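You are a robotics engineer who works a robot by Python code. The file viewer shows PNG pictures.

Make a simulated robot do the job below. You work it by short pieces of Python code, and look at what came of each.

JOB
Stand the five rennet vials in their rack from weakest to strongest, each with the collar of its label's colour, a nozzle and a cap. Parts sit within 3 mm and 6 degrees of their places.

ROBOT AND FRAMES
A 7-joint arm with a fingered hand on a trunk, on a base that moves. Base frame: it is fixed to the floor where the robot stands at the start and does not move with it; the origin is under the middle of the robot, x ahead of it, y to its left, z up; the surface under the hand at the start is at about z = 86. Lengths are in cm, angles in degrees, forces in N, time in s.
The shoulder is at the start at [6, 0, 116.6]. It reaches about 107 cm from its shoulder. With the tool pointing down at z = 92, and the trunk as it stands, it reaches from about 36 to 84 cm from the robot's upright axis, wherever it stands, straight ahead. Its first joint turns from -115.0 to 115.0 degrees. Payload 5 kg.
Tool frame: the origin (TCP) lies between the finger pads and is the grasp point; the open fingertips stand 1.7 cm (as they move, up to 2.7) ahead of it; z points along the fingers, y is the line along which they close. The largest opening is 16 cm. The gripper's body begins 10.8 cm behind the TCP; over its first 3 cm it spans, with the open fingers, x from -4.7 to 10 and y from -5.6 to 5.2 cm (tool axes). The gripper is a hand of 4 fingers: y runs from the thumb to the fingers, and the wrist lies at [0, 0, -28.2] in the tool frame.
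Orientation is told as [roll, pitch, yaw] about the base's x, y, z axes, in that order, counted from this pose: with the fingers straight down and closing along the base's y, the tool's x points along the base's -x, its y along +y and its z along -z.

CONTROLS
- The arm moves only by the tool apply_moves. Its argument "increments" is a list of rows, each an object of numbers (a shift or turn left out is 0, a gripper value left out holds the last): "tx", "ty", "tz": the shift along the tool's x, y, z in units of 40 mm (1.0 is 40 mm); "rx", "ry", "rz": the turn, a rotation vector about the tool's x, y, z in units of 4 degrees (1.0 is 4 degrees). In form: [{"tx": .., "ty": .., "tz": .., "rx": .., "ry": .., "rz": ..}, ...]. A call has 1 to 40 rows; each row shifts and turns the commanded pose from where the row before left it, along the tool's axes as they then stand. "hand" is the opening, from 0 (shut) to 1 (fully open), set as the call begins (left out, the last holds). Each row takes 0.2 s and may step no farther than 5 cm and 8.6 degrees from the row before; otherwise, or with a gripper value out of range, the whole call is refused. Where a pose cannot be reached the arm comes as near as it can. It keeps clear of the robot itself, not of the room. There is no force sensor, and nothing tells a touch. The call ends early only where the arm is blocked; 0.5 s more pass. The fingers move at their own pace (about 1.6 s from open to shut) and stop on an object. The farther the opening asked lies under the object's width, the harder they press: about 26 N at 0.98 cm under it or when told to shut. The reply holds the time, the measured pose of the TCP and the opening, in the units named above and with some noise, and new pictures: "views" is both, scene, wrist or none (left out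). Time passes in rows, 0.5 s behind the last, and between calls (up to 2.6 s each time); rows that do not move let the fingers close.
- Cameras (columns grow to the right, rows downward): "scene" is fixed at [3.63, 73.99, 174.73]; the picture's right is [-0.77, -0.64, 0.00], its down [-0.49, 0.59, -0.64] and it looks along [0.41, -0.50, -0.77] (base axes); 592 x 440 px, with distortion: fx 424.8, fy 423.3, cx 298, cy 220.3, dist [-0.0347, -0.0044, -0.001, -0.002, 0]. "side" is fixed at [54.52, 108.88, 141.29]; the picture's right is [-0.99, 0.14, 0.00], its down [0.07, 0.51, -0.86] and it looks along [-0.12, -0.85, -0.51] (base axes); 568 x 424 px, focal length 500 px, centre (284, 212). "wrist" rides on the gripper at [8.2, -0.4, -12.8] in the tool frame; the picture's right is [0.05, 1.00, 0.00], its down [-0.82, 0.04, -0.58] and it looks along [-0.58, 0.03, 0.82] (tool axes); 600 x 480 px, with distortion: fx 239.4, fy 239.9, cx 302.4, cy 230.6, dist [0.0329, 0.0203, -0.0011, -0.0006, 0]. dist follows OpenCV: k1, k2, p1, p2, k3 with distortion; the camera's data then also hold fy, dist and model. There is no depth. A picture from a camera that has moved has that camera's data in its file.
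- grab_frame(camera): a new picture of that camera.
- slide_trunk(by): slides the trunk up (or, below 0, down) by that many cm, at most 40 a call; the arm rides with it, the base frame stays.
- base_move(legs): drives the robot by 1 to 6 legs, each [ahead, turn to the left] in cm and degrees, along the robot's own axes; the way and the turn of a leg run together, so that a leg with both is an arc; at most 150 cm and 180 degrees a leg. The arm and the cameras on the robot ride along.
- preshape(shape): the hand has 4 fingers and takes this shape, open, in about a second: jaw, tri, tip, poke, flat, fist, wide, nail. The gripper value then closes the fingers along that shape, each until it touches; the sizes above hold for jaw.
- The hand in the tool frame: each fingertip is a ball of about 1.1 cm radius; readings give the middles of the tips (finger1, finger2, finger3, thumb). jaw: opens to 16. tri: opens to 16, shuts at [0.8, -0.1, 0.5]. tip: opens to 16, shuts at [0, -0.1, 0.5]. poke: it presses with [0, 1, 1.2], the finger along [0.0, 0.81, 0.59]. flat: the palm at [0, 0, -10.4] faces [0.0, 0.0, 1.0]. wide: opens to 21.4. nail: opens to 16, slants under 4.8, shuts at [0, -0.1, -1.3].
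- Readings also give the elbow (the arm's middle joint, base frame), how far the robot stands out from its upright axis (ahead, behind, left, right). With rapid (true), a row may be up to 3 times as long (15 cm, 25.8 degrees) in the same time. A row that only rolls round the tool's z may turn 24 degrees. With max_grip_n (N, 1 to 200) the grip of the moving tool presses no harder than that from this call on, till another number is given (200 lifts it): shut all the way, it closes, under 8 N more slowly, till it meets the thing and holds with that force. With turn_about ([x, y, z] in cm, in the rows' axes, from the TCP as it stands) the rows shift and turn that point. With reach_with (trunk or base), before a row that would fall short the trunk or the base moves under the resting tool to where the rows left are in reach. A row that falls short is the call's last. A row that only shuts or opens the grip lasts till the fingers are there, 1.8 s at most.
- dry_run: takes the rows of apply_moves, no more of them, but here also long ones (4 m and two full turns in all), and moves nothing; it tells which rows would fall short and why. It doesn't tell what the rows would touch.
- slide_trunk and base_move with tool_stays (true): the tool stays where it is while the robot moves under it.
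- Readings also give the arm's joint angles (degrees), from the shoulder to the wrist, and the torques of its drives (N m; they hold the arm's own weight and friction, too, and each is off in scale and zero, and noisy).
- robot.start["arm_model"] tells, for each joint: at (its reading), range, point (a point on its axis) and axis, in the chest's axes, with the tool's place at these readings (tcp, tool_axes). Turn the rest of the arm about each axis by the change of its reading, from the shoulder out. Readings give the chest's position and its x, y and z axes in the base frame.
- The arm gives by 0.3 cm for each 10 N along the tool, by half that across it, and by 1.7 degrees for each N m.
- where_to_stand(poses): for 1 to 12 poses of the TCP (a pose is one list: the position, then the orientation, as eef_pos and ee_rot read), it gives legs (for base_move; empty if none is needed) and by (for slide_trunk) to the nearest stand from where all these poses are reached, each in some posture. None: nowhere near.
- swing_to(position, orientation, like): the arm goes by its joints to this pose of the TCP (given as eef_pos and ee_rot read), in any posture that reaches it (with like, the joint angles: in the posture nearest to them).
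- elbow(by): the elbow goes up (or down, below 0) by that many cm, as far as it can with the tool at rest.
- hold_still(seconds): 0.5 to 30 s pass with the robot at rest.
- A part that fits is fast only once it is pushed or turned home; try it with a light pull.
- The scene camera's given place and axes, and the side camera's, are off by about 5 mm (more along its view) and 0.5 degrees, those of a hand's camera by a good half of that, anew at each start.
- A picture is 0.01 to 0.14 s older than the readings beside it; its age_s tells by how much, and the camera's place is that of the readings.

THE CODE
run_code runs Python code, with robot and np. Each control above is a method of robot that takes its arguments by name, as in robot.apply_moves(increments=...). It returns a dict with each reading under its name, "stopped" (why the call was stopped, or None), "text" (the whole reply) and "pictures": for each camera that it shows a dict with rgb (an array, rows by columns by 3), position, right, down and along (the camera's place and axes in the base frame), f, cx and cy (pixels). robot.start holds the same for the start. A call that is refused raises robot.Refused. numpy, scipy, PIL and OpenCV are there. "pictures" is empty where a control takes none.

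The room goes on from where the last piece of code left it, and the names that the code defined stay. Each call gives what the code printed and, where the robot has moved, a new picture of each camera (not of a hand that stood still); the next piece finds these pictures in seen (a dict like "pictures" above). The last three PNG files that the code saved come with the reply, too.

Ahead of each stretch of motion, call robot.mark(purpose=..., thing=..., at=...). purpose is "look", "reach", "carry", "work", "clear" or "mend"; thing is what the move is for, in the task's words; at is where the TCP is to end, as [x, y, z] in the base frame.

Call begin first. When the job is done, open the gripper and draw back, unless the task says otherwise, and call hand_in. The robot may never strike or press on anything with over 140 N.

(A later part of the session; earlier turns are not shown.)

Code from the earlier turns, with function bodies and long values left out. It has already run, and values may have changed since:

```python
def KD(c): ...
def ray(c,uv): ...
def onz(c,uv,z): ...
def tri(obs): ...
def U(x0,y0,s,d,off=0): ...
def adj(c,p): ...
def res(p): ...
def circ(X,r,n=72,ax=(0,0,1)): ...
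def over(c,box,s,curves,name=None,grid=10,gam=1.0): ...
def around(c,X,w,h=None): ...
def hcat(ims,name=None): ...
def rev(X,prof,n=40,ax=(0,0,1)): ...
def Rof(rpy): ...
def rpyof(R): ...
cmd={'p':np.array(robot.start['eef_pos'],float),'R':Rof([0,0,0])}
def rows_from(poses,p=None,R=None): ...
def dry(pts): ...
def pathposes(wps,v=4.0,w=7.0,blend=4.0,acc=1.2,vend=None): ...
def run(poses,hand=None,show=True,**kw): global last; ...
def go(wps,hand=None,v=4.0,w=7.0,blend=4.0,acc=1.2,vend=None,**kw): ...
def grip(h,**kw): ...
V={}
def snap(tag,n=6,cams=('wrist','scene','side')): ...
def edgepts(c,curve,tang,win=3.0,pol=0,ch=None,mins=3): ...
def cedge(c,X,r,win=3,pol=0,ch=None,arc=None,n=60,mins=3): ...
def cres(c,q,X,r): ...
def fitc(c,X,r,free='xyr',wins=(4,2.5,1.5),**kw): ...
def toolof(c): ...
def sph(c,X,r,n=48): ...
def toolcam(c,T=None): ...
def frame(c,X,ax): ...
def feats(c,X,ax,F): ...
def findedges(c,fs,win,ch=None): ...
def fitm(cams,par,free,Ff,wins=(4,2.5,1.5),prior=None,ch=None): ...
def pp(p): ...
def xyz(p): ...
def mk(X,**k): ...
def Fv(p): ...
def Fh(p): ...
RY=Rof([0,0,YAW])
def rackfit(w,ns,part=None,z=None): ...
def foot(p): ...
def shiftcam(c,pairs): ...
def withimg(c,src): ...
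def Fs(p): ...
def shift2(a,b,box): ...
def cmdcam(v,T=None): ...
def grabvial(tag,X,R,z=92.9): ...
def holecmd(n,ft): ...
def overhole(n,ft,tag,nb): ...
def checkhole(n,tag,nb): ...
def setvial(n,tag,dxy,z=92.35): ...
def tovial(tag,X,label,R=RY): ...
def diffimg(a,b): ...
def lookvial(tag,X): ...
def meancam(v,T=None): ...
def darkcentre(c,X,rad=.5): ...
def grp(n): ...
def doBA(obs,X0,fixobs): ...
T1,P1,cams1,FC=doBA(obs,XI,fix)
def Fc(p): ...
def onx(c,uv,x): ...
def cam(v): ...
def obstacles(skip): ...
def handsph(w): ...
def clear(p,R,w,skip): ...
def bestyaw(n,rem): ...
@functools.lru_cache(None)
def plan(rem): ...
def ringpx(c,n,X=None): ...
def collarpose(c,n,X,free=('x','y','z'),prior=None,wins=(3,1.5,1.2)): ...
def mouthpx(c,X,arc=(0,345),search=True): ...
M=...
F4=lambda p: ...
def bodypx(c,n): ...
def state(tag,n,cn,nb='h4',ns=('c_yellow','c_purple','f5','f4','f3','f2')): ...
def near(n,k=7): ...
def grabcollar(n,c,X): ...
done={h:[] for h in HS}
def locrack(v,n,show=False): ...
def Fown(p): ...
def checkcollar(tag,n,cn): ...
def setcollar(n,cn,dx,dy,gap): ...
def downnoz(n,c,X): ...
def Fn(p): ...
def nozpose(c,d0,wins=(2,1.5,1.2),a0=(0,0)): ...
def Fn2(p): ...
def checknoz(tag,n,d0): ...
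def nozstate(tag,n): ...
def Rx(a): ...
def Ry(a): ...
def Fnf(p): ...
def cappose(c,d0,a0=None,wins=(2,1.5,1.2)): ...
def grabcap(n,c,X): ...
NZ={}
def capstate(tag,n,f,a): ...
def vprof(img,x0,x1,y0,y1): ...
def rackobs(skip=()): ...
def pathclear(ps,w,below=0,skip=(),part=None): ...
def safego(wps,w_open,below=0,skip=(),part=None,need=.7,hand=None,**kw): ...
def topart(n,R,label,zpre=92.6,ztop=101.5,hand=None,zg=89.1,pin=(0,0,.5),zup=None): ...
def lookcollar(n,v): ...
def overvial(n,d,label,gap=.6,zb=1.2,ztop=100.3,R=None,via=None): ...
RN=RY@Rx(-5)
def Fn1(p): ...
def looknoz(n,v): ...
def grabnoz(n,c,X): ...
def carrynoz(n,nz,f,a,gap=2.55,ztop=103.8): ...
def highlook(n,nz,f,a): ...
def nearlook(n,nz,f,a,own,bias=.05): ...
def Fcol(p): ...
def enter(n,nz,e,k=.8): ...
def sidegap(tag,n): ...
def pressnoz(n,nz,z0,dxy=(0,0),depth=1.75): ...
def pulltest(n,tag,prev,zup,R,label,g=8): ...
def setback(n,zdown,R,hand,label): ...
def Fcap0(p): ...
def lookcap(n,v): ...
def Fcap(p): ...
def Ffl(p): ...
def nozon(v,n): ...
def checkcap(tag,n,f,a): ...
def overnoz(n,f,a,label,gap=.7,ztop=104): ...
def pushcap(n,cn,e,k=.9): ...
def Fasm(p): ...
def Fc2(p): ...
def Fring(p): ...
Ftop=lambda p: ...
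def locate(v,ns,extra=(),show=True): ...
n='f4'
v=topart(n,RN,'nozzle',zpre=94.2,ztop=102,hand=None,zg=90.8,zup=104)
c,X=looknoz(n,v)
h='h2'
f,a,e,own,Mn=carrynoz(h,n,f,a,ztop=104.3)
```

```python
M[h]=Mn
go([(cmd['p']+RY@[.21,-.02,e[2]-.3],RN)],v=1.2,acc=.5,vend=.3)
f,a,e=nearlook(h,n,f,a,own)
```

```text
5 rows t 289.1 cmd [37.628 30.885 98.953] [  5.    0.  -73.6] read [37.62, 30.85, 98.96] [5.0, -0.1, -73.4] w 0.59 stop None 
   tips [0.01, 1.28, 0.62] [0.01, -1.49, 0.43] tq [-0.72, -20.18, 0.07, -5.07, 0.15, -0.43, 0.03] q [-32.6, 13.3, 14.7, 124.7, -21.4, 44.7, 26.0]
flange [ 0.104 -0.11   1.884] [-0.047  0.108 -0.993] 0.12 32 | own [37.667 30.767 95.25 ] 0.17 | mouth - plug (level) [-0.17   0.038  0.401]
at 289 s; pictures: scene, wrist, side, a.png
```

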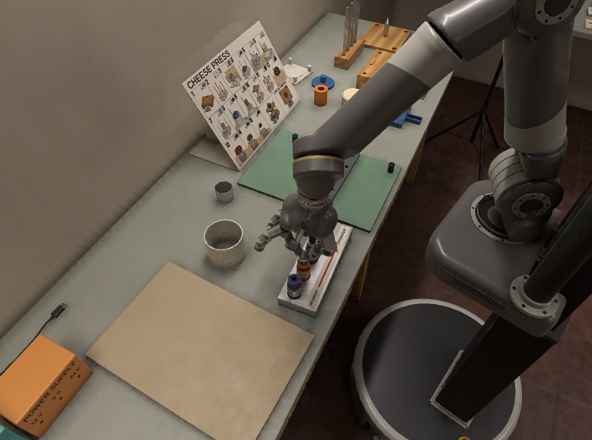

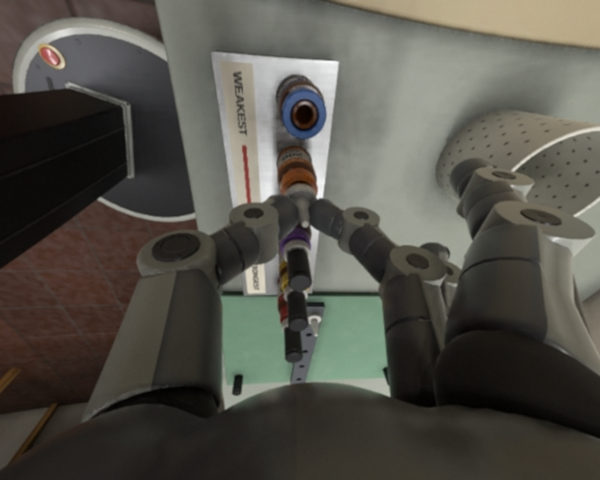

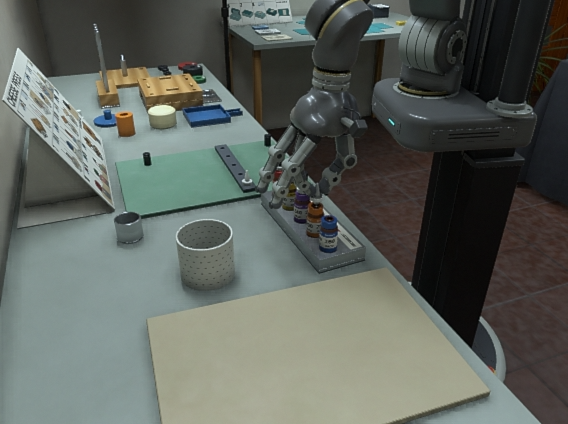

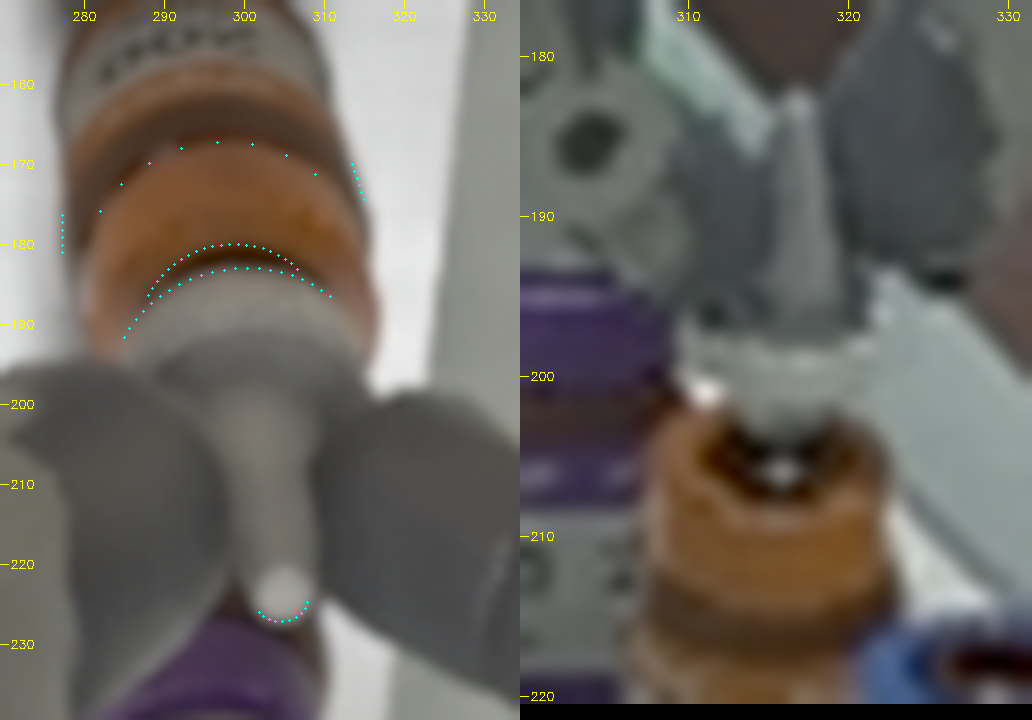

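```python
go([(cmd['p']+RY@[-.14,.02,.2],RN)],v=.5,acc=.5)
f,a,e=nearlook(h,n,f,a,own)
```

```text
2 rows t 289.8 cmd [37.687 30.756 98.753] [  5.    0.  -73.6] read [37.49, 30.61, 98.79] [5.0, -0.1, -73.5] w 0.59 stop None 
   tips [0.01, 1.28, 0.62] [0.01, -1.49, 0.43] tq [-0.21, -20.1, -0.08, -4.93, 0.16, -0.42, 0.03] q [-32.4, 13.4, 14.7, 125.0, -21.3, 44.4, 26.0]
flange [ 0.117 -0.108  1.884] [-0.056  0.111 -0.992] 0.1 32 | own [37.585 30.744 95.25 ] 0.24 | mouth - plug (level) [-0.055  0.034  0.182]
at 290 s; pictures: scene, wrist, side, a.png
```

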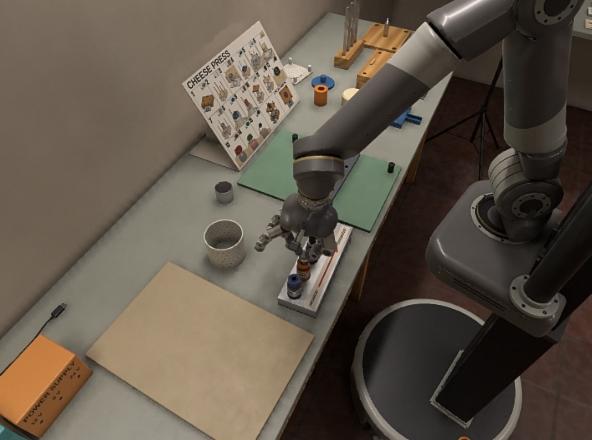

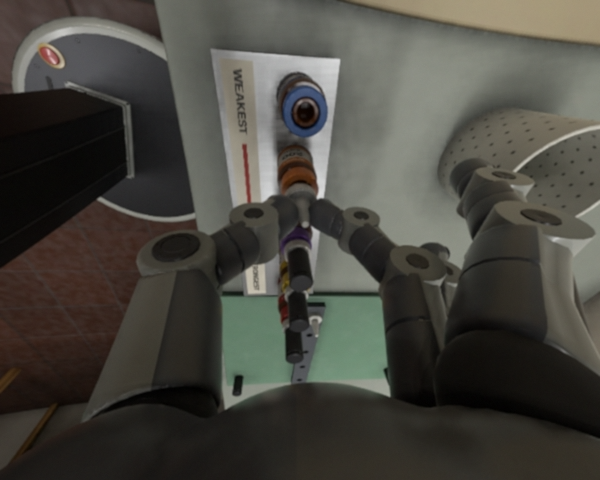

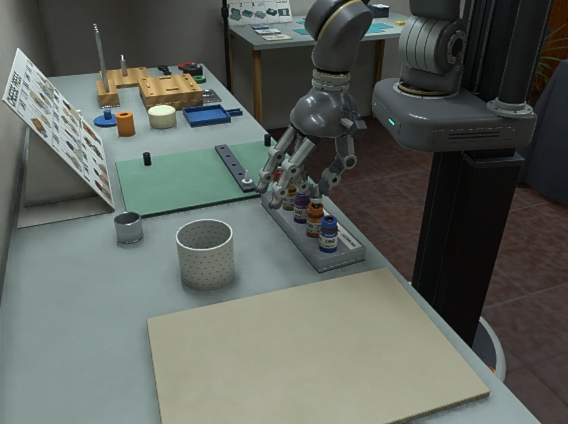

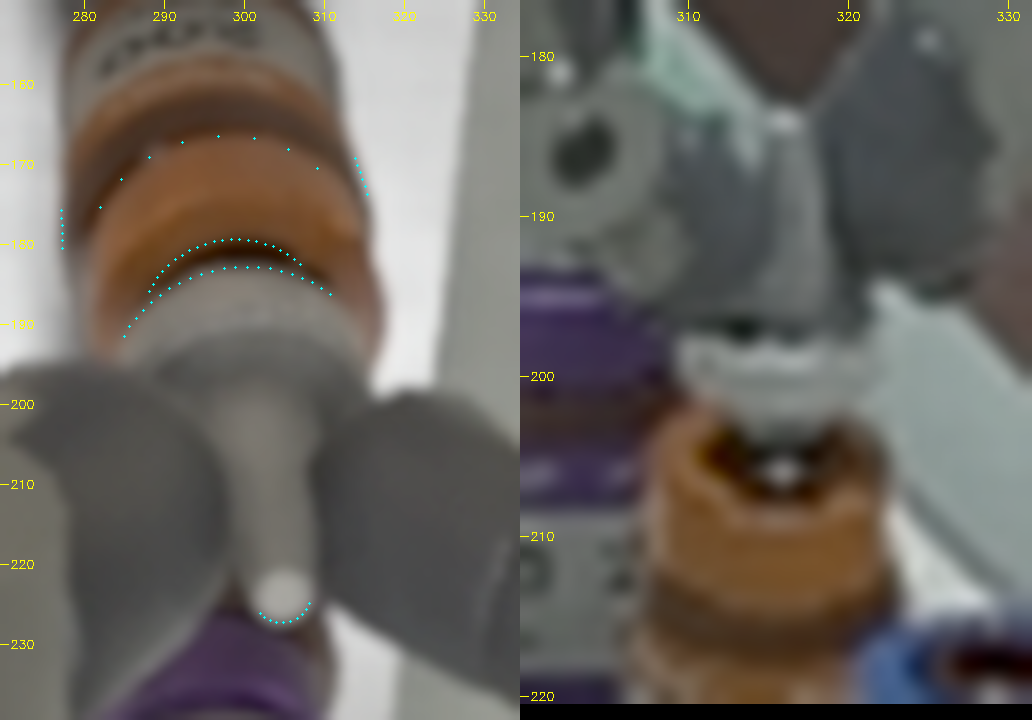

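```python
robot.mark(purpose="work",thing="nozzle: push into the orange vial",at=[round(M[h][0],1),round(M[h][1],1),97.6])
e=np.array([-.04,.02,e[2]])
z0,s,s2=enter(h,n,e)
```

```text
5 rows t 291.0 cmd [37.711 30.73  98.221] [  5.    0.  -73.6] read [37.51, 30.72, 98.5] [5.1, 0.0, -73.5] w 0.59 stop None 
   tips [0.01, 1.28, 0.62] [-0.02, -1.36, 0.31] tq [-1.09, -16.67, -0.15, -3.86, 0.13, -0.22, 0.04] q [-32.5, 13.7, 14.6, 125.1, -21.3, 43.7, 26.3]
nozzle in hand (array([0.46, 1.08]), 0.98) (array([ 0.27, -0.04]), 0.99)
axis [-0.101  0.112 -0.989] mouth - plug [-0.024 -0.001 -0.142]
at 291 s; pictures: scene, wrist, side, a.png
```

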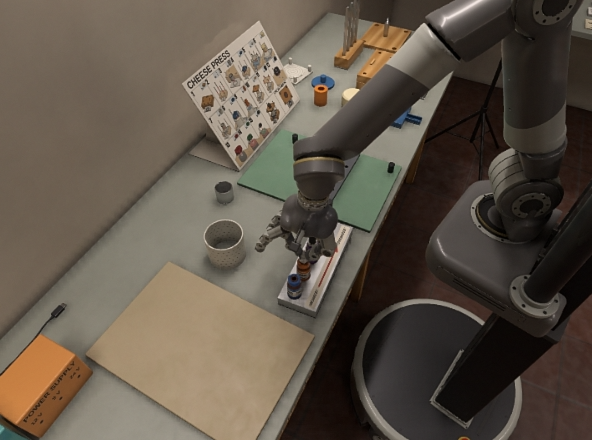

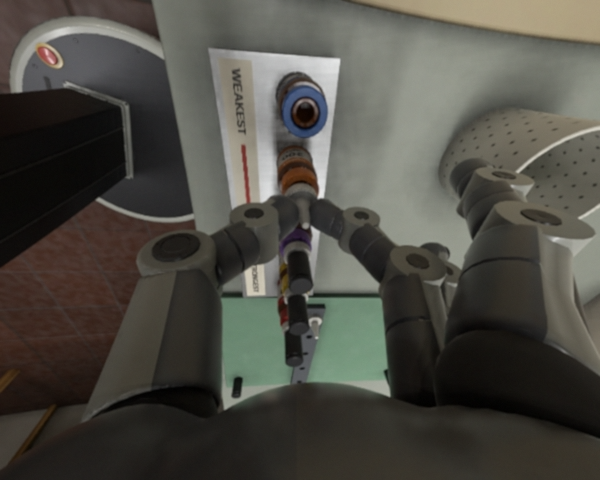

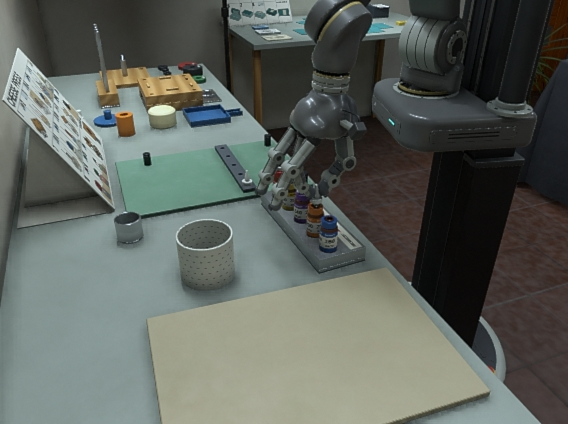

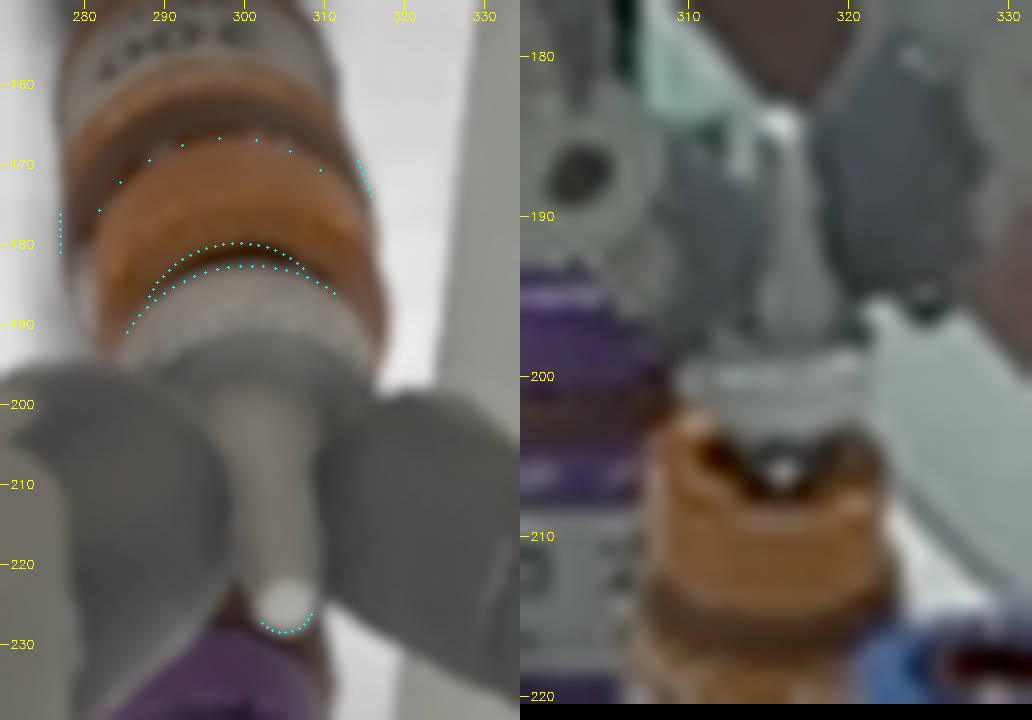

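```python
pressnoz(h,n,z0,(.11,-.02),depth=1.82)
v=V['pr_'+n]; c=meancam(v,T1); f_,a_,p,cv=nozpose(c,np.array([0,-.03,1.88]),wins=(3,1.5,1.2),a0=(-.08,.13)); print(c['tp'],f_,RY.T@c['tR']@a_,p['res'])
```

```text
7 rows t 292.7 cmd [37.661 30.83  96.751] [  5.    0.  -73.6] read [37.43, 30.77, 97.64] [5.4, 0.1, -73.4] w 0.82 stop None 
   tips [0.01, 1.37, 0.53] [-0.04, -1.35, 0.2] tq [0.33, -9.64, -0.23, -0.58, 0.25, -0.4, -0.02] q [-32.9, 14.8, 14.4, 125.4, -21.7, 42.0, 27.7]
read-cmd z 0.89 [ 59.  42.  62. 123.  93.  85.  86.  36.  20.  66.]
[37.496 30.808 97.312] [-0.07  -0.038  1.879] [-0.065  0.049 -0.997] 0.04266550899458552
at 293 s; pictures: scene, wrist, side, a.png
```

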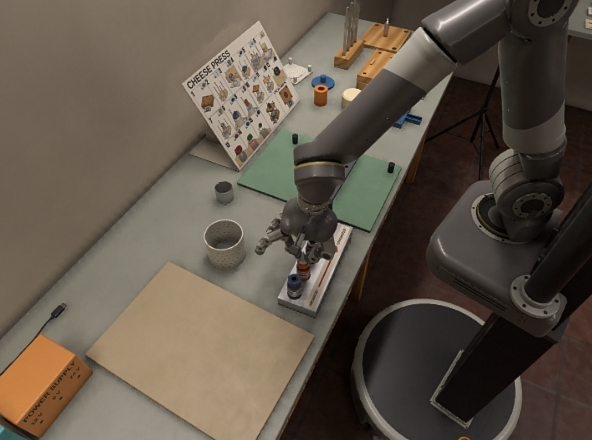

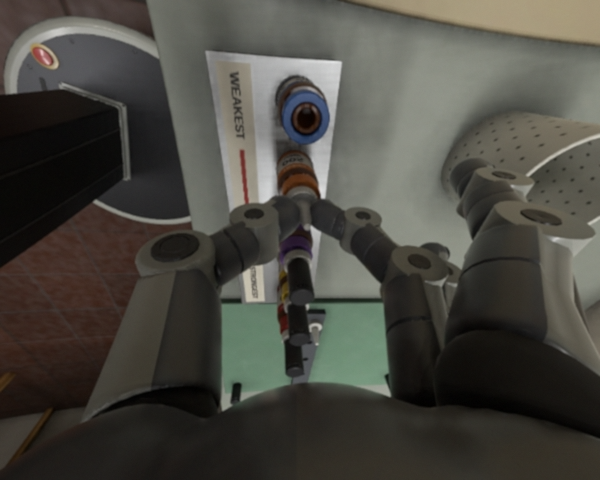

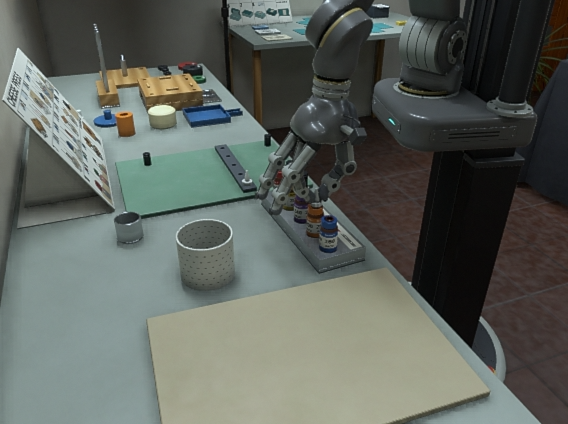

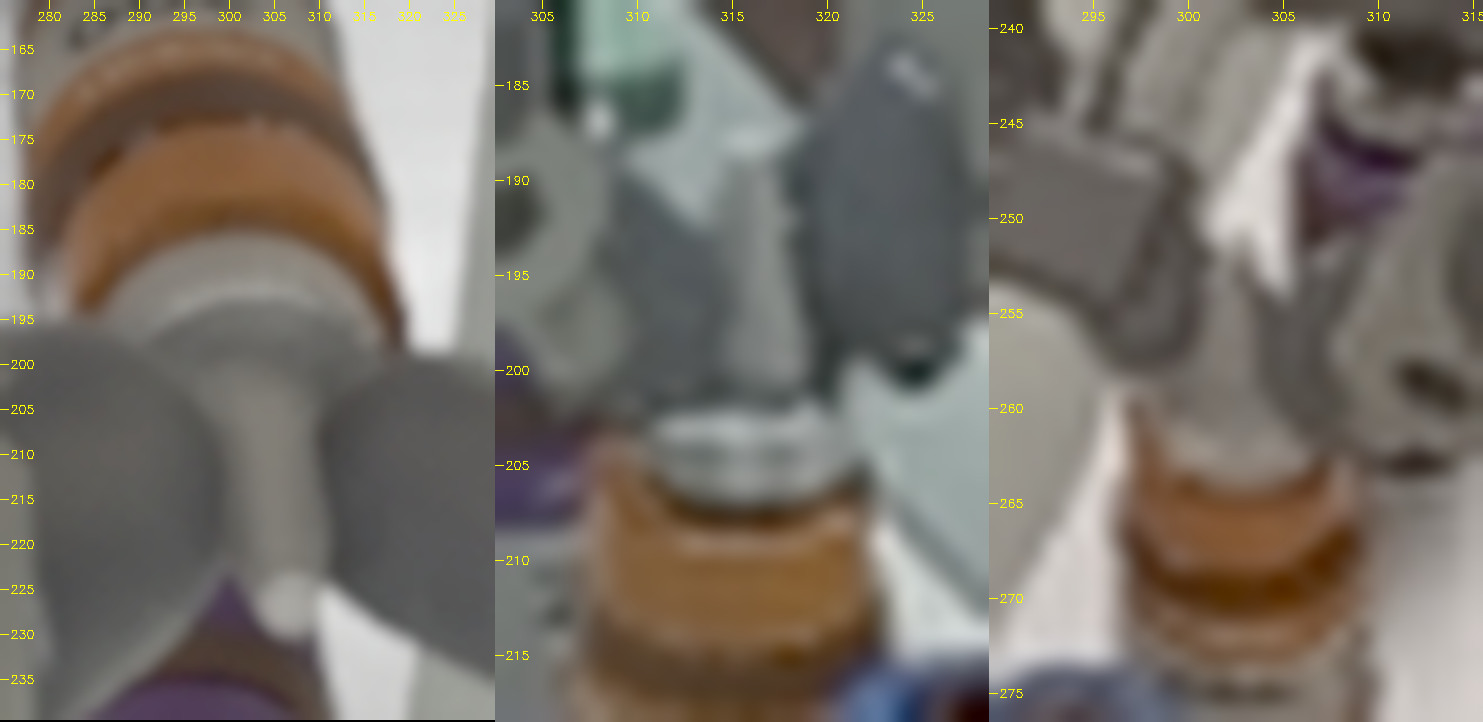

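```python
ok=pulltest(h,'pull_'+n,'pr_'+n,98.15,RN,'nozzle'); print(ok)
ims=[over(withimg(FC['side'],V[t_]['side']),around(FC['side'],M[h]-[0,0,1],18,30),11,[],gam=.7) for t_ in('pr_'+n,'pull_'+n)]
if ok:
    setback(h,97.55,RN,3.3,'nozzle in the orange vial'); v=snap('rel_'+n); done[h].append('nozzle'); NZ[h]=nozon(v,h)
    ims.append(over(v['wrist'],(270,150,335,240),7,[],gam=.7))
hcat(ims,'a.png')
```

```text
5 rows t 294.2 cmd [37.65  30.868 98.15 ] [  5.    0.  -73.6] read [37.41, 30.69, 98.26] [5.1, 0.0, -73.5] w 0.67 stop None 
   tips [0.01, 1.33, 0.59] [0.01, -1.47, 0.34] tq [-0.94, -19.46, 0.05, -5.22, 0.07, -0.26, 0.0] q [-32.7, 14.0, 14.6, 125.3, -21.4, 43.3, 26.8]
vial: side (array([ 0.67, -1.75]), 0.93) scene (array([ 0.59, -0.58]), 0.78) in wrist (array([ 0.43, -1.59]), 0.96)
True
3 rows t 295.2 cmd [37.65  30.868 97.55 ] [  5.    0.  -73.6] read [37.65, 30.79, 97.82] [5.1, 0.0, -73.5] w 0.66 stop None 
   tips [0.01, 1.33, 0.59] [0.01, -1.47, 0.34] tq [-1.17, -17.67, 0.3, -3.05, 0.19, -0.14, 0.04] q [-32.8, 14.5, 14.4, 125.3, -21.5, 42.6, 27.3]
1 rows t 296.7 cmd [37.65  30.868 97.55 ] [  5.    0.  -73.6] read [37.44, 30.76, 97.59] [5.1, -0.1, -73.5] w 3.31 stop None 
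   tips [0.05, 2.73, 0.67] [-0.01, -2.89, 0.42] tq [-0.42, -19.78, 0.16, -5.0, 0.13, -0.39, 0.01] q [-32.8, 14.7, 14.4, 125.4, -21.6, 42.4, 27.5]
nozzle x=37.634 y=30.770 z=95.850 res=0.098 n=26.000 vs hole [ 0.061 -0.047 -6.914]
at 297 s; pictures: scene, wrist, side, a.png
```

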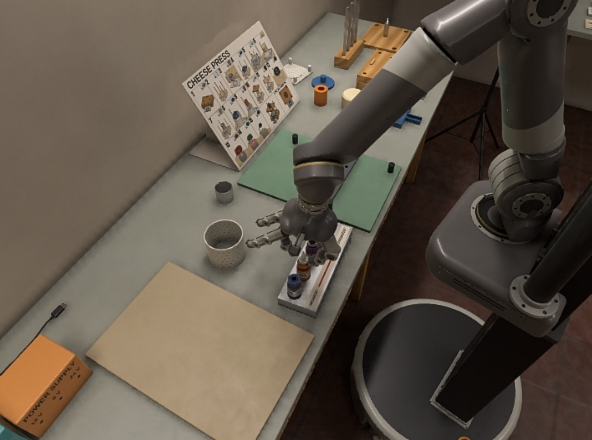

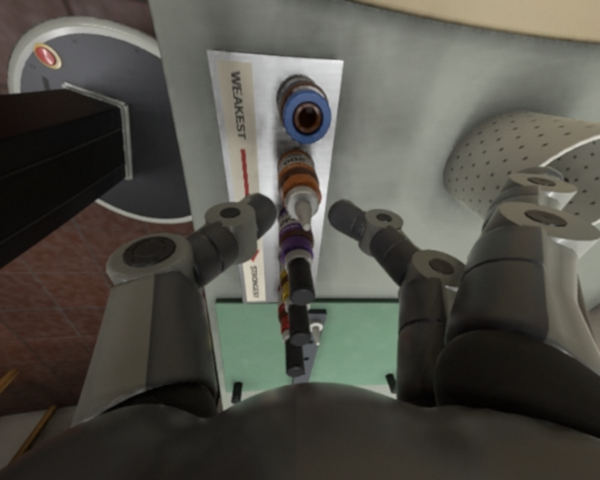

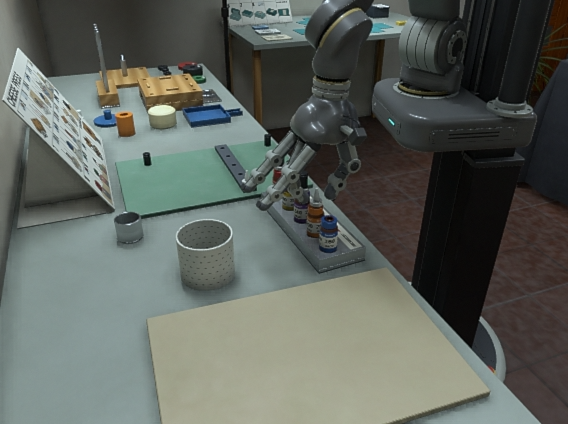

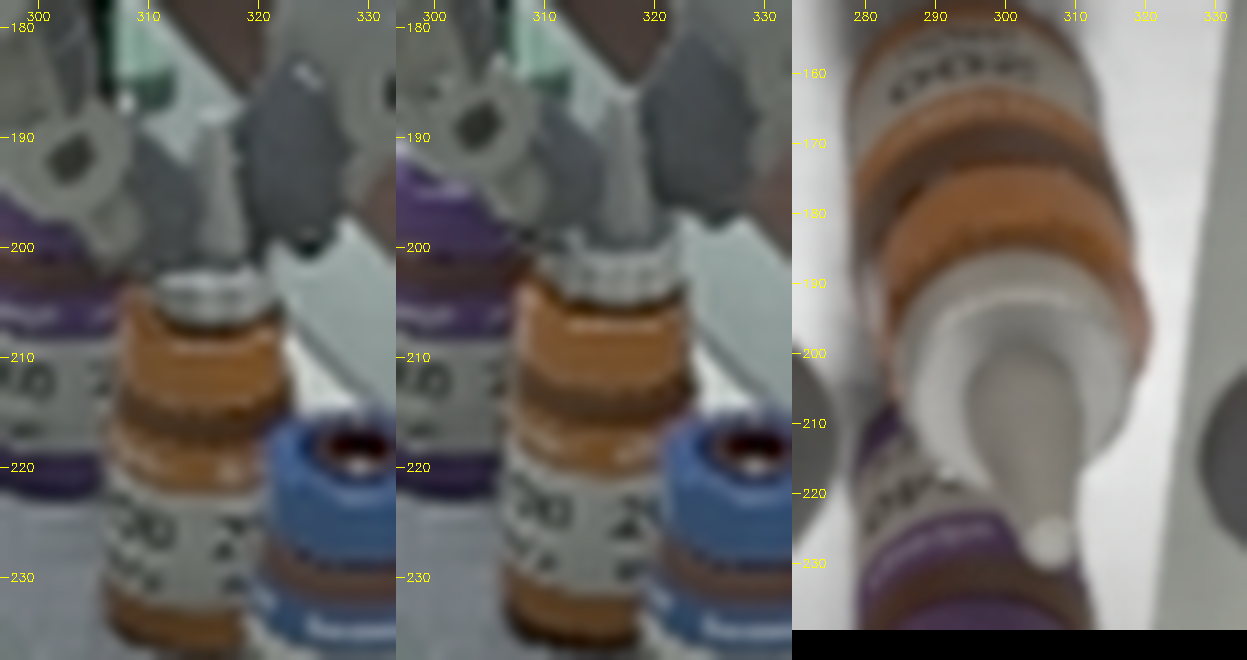

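```python
n='f5'
v=topart(n,RN,'nozzle',zpre=94.2,ztop=102,hand=None,zg=90.8,zup=104.3)
c,X=looknoz(n,v)
```

```text
clearance 1.1 [1.1 1.1 2.5 3.6 2.7 2.  1.8 1.2 3.7 6.  6.3 5.6 4.5 4. ]
14 rows t 299.9 cmd [48.863  7.633 94.1  ] [  5.    0.  -73.6] read [48.53, 7.35, 94.1] [5.0, -0.1, -73.5] w 3.31 stop None 
   tips [0.05, 2.73, 0.67] [-0.01, -2.89, 0.42] tq [-0.39, -21.25, -0.34, -4.06, 0.31, -0.47, 0.03] q [-7.8, 17.2, 1.9, 128.3, -9.0, 34.2, -15.6]
tool [48.684  7.409 94.119] [  5.04   -0.042 -73.53 ] mean was [48.606  7.413 94.106] res [0.2 0.1]
x=48.719 y=7.704 z=88.983 rt=0.200 res=0.123 n=40.000 moved [-0.02 -0.    0.  ] level [0.273 0.117 5.137]
at 300 s; pictures: scene, wrist, side, a.png
```

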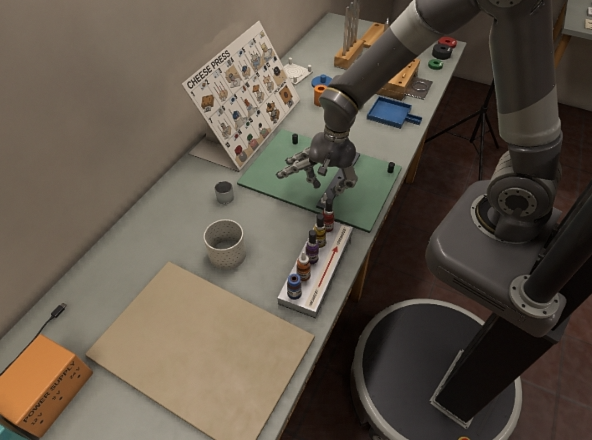

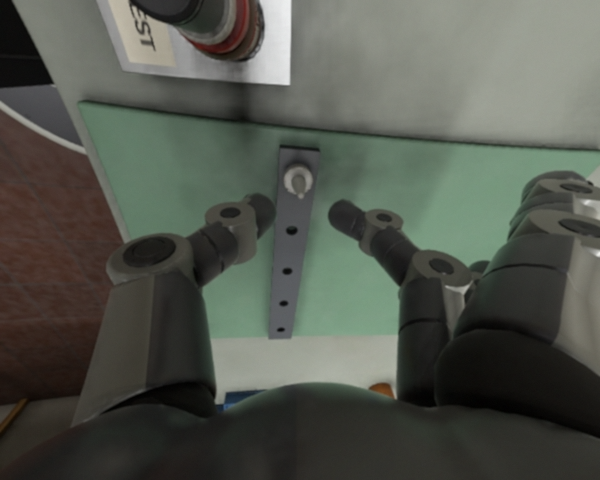

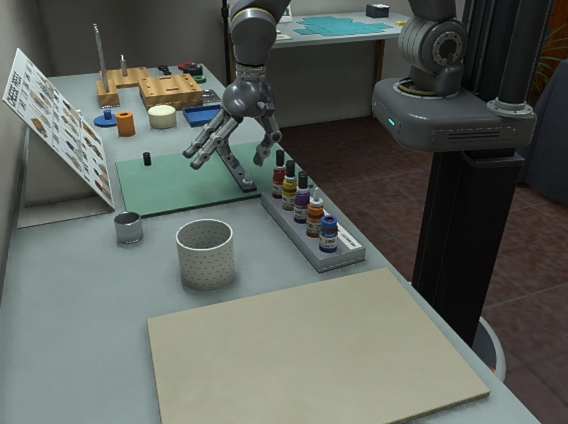

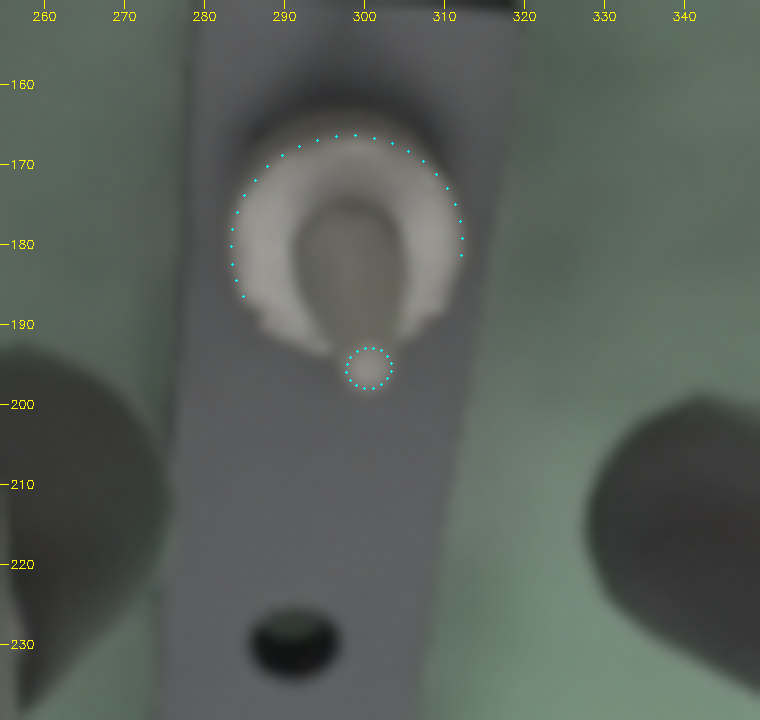

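```python
c=dict(c); c['tp']=c['tp']+[.05,.12,0]
f,a=grabnoz(n,c,X)
c=meancam(V['grip_'+n],T1)
f,a,p,cv=nozpose(c,np.array([.04,-.11,1.88]),wins=(1.8,1.5,1.2),a0=(0,.07)); print('held',f,a,round(p['res'],2),p['n'],'plug',f-1.42*a)
hcat([over(V['at_'+n]['wrist'],(270,170,335,240),8,[],gam=.6),over(c,(270,170,335,240),8,cv[0],gam=.6)],'a.png')
```

```text
6 rows t 301.5 cmd [48.806  7.795 90.743] [  5.    0.  -73.6] read [48.62, 7.6, 90.74] [5.0, -0.1, -73.5] w 3.31 stop None 
   tips [0.05, 2.73, 0.67] [-0.01, -2.89, 0.42] tq [0.17, -21.37, -0.49, -3.91, 0.28, -0.51, -0.03] q [-8.1, 21.7, 1.8, 128.8, -7.7, 28.3, -13.5]
tool [48.662  7.643 90.698] [  5.003  -0.053 -73.546] mean was [48.668  7.648 90.698] res [-0.  0.]
flange from pinch (level) [0.046 0.036 1.217]
3 rows t 303.8 cmd [48.806  7.795 90.743] [  5.    0.  -73.6] read [48.65, 7.58, 90.73] [5.0, -0.1, -73.5] w 0.68 stop None 
   tips [0.02, 1.29, 0.59] [-0.03, -1.63, 0.37] tq [-0.58, -22.25, -0.52, -3.75, 0.23, -0.39, 0.03] q [-8.1, 21.8, 1.8, 128.8, -7.7, 28.3, -13.5]
tool (readings only) [48.688  7.635 90.694] [  5.004  -0.05  -73.551]
held [ 0.1   -0.121  1.707] [-0.027  0.074 -0.997] 0.05 32 plug [ 0.139 -0.227  3.123]
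held [ 0.022 -0.12   1.879] [-0.045  0.077 -0.996] 0.05 32 plug [ 0.087 -0.23   3.293]
at 304 s; pictures: scene, wrist, side, a.png
```

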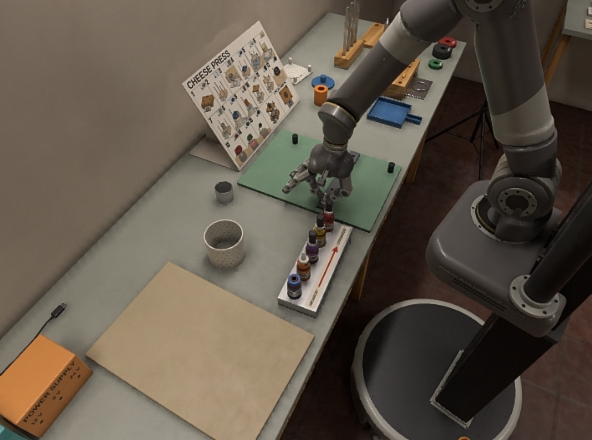

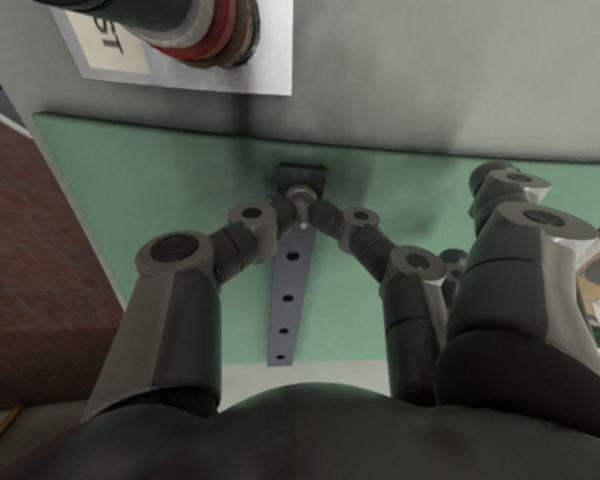

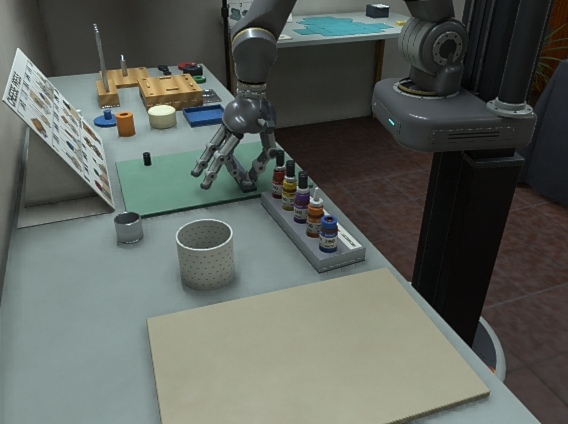

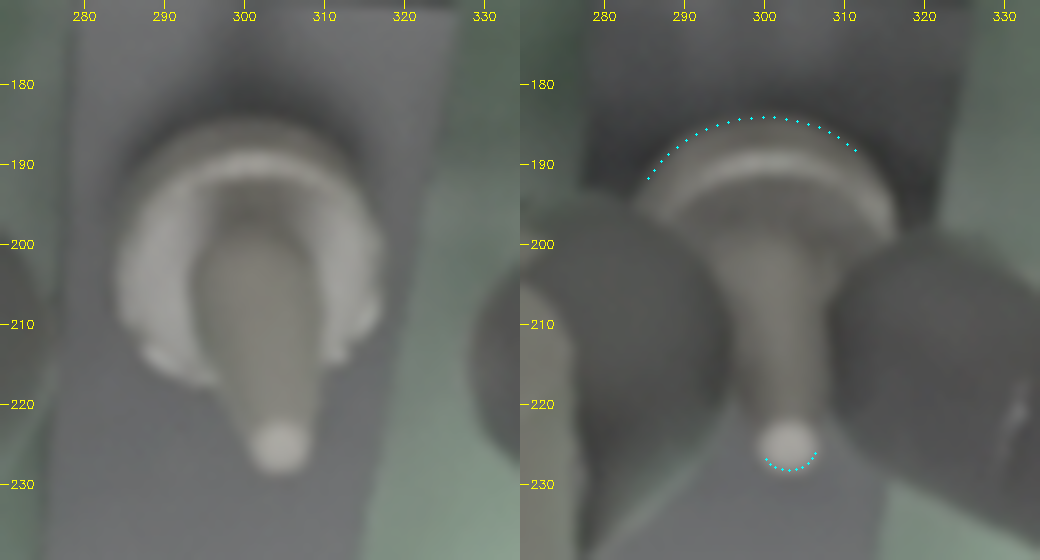

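```python
f,a,p,cv=nozpose(c,np.array([.1,-.12,1.72]),wins=(1.8,1.5,1.2),a0=(-.02,.07)); print(f,a)
h='h1'
f,a,e,own,Mn=carrynoz(h,n,f,a,ztop=104.5); print(RY.T@(Mn-M[h]))
```

```text
[ 0.094 -0.121  1.72 ] [-0.029  0.074 -0.997]
clearance [1.7 3.4 6.2 6.2 4.9 3.3 3.4 2.7 2.5 3.  2.3 2.9 3.5 3.4 3.2 3.2]
19 rows t 308.1 cmd [ 36.263  35.767 100.843] [  5.    0.  -73.6] read [35.99, 35.65, 101.01] [5.1, -0.1, -73.5] w 0.68 stop None 
   tips [0.02, 1.29, 0.59] [-0.03, -1.63, 0.37] tq [-1.1, -20.27, 0.3, -5.69, 0.04, -0.44, 0.04] q [-35.3, 14.9, 18.3, 119.3, -24.5, 50.3, 31.2]
flange [ 0.124 -0.117  1.72 ] [-0.004  0.087 -0.996] 0.28 29 | mouth x=36.217 y=35.993 z=95.250 rb=0.522 res=0.037 n=31.000 | own-mouth [-0.07   0.014  0.   ] 0.2 | mouth - plug (level) [0.12  0.167 2.465]
[0.044 0.073 0.   ]
at 308 s; pictures: scene, wrist, side, a.png
```

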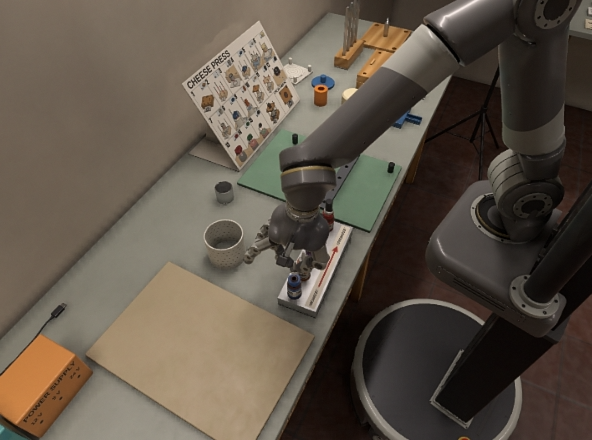

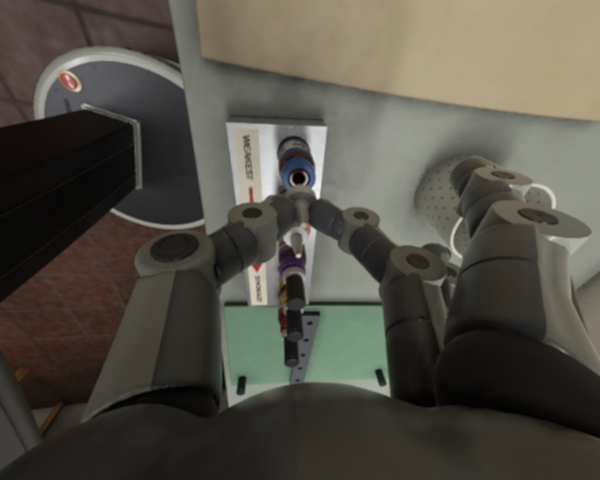

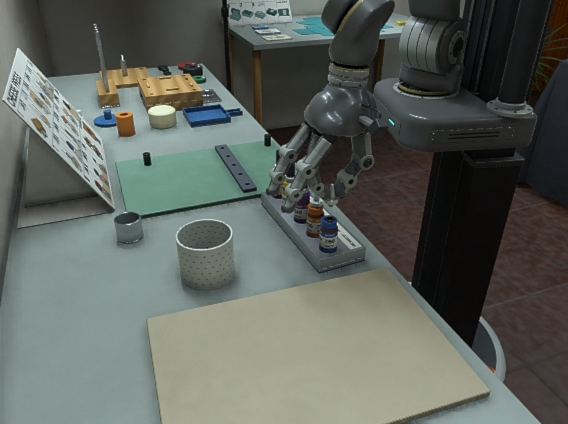

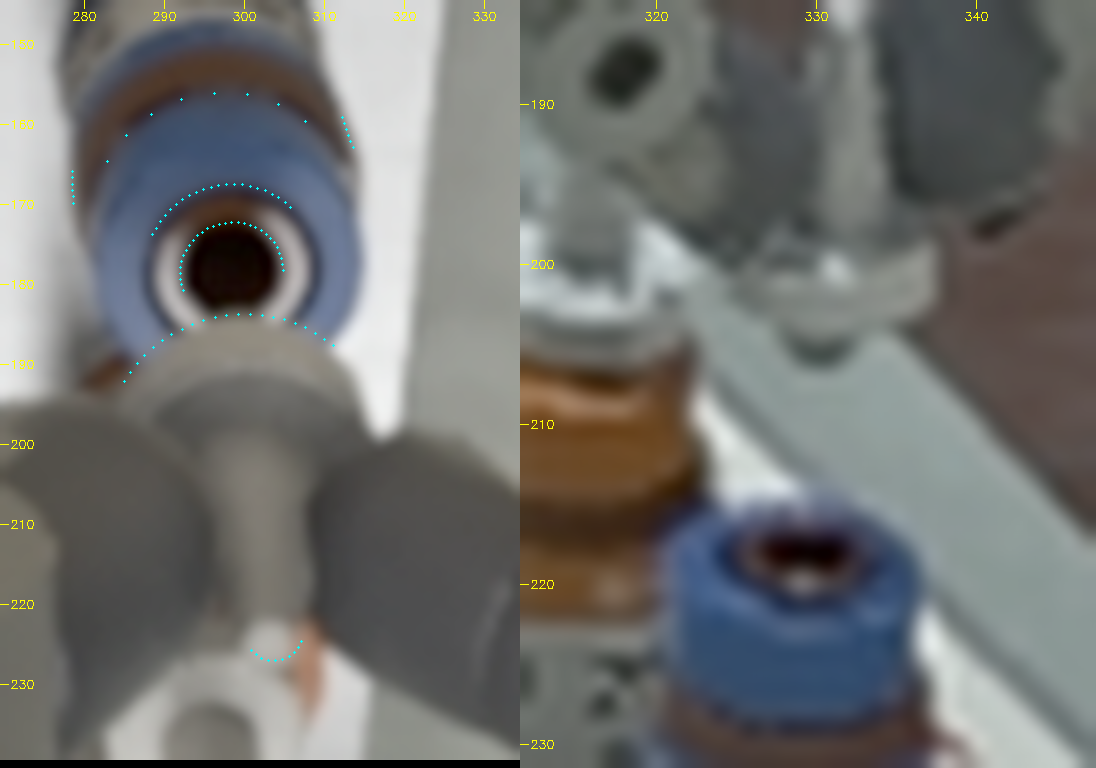

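```python
M[h]=Mn
go([(cmd['p']+RY@[.1,.12,e[2]-.3],RN)],v=1.2,acc=.5,vend=.3)
f,a,e=nearlook(h,n,f,a,own)
```

```text
5 rows t 309.4 cmd [36.35  35.897 98.678] [  5.    0.  -73.6] read [36.06, 35.8, 98.6] [5.0, -0.1, -73.4] w 0.68 stop None 
   tips [0.02, 1.29, 0.59] [-0.03, -1.63, 0.37] tq [-0.78, -21.45, 0.26, -5.4, 0.12, -0.43, 0.03] q [-35.9, 17.2, 17.7, 120.0, -25.1, 46.9, 33.6]
flange [ 0.116 -0.115  1.72 ] [-0.044  0.073 -0.996] 0.06 32 | own [36.232 36.002 95.25 ] 0.25 | mouth - plug (level) [0.009 0.033 0.246]
at 309 s; pictures: scene, wrist, side, a.png
```

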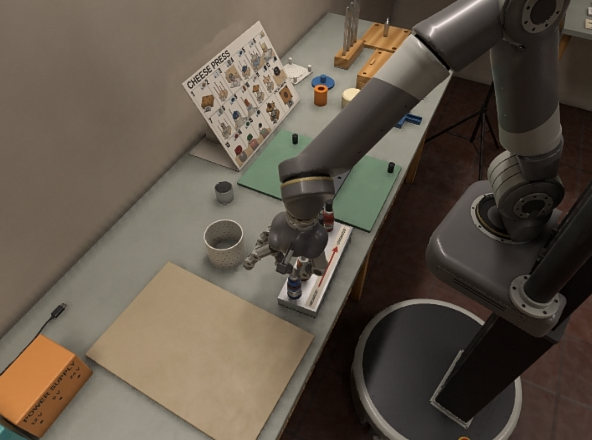

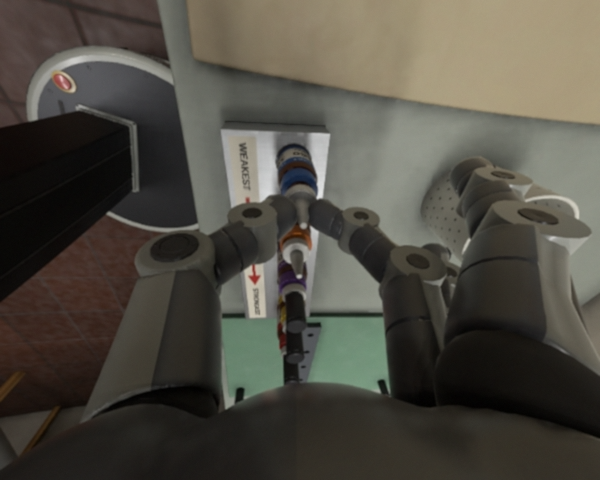

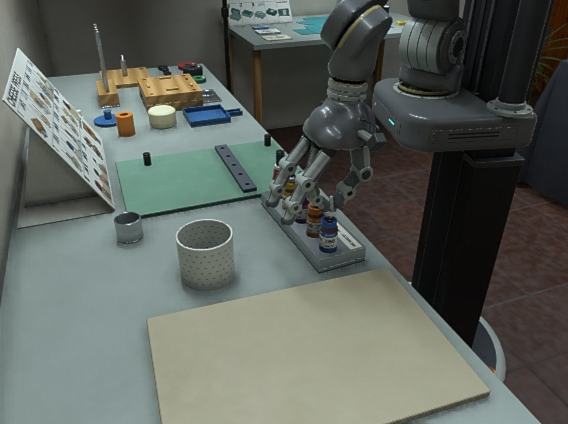

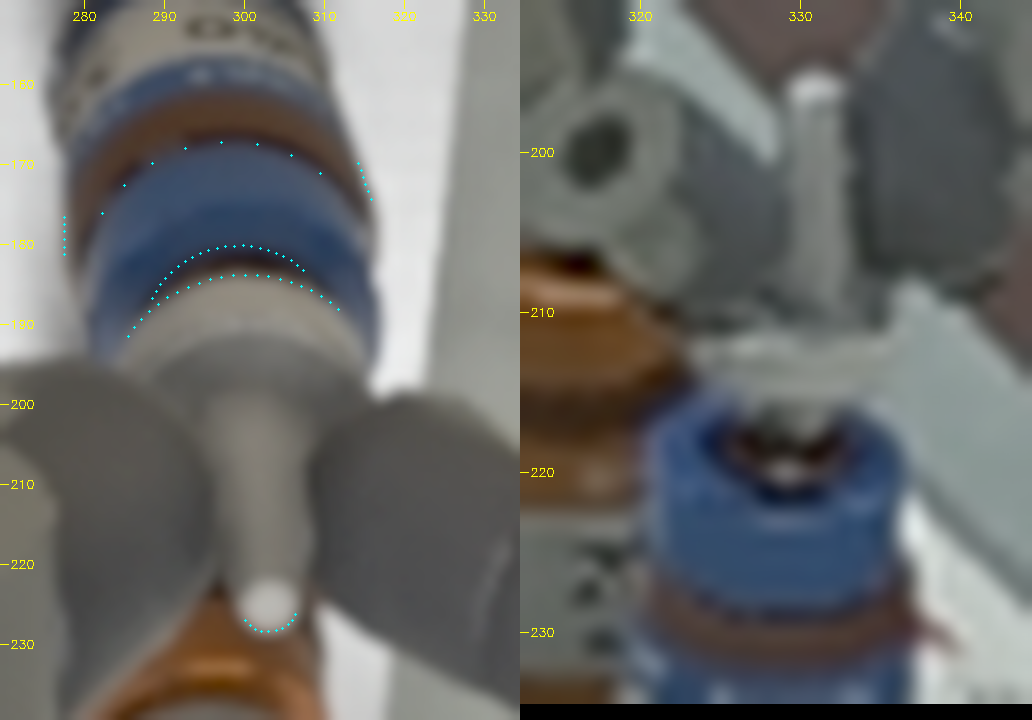

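```python
robot.mark(purpose="work",thing="nozzle: push into the blue vial",at=[round(M[h][0],1),round(M[h][1],1),97.6])
e=np.array([.02,.045,e[2]])
z0,s,s2=enter(h,n,e); print(z0)
```

```text
5 rows t 310.7 cmd [36.38  35.923 98.082] [  5.    0.  -73.6] read [36.32, 35.83, 98.26] [5.1, 0.0, -73.5] w 0.69 stop None 
   tips [0.02, 1.29, 0.59] [-0.05, -1.5, 0.33] tq [0.32, -19.4, 0.42, -3.88, 0.17, -0.31, -0.03] q [-36.1, 17.8, 17.6, 120.0, -25.3, 46.2, 34.0]
nozzle in hand (array([ 1.65, -0.17]), 0.89) (array([0.23, 0.5 ]), 0.95)
axis [-0.043  0.118 -0.992] mouth - plug [ 0.116 -0.042 -0.24 ]
98.43176121918145
at 311 s; pictures: scene, wrist, side, a.png
```

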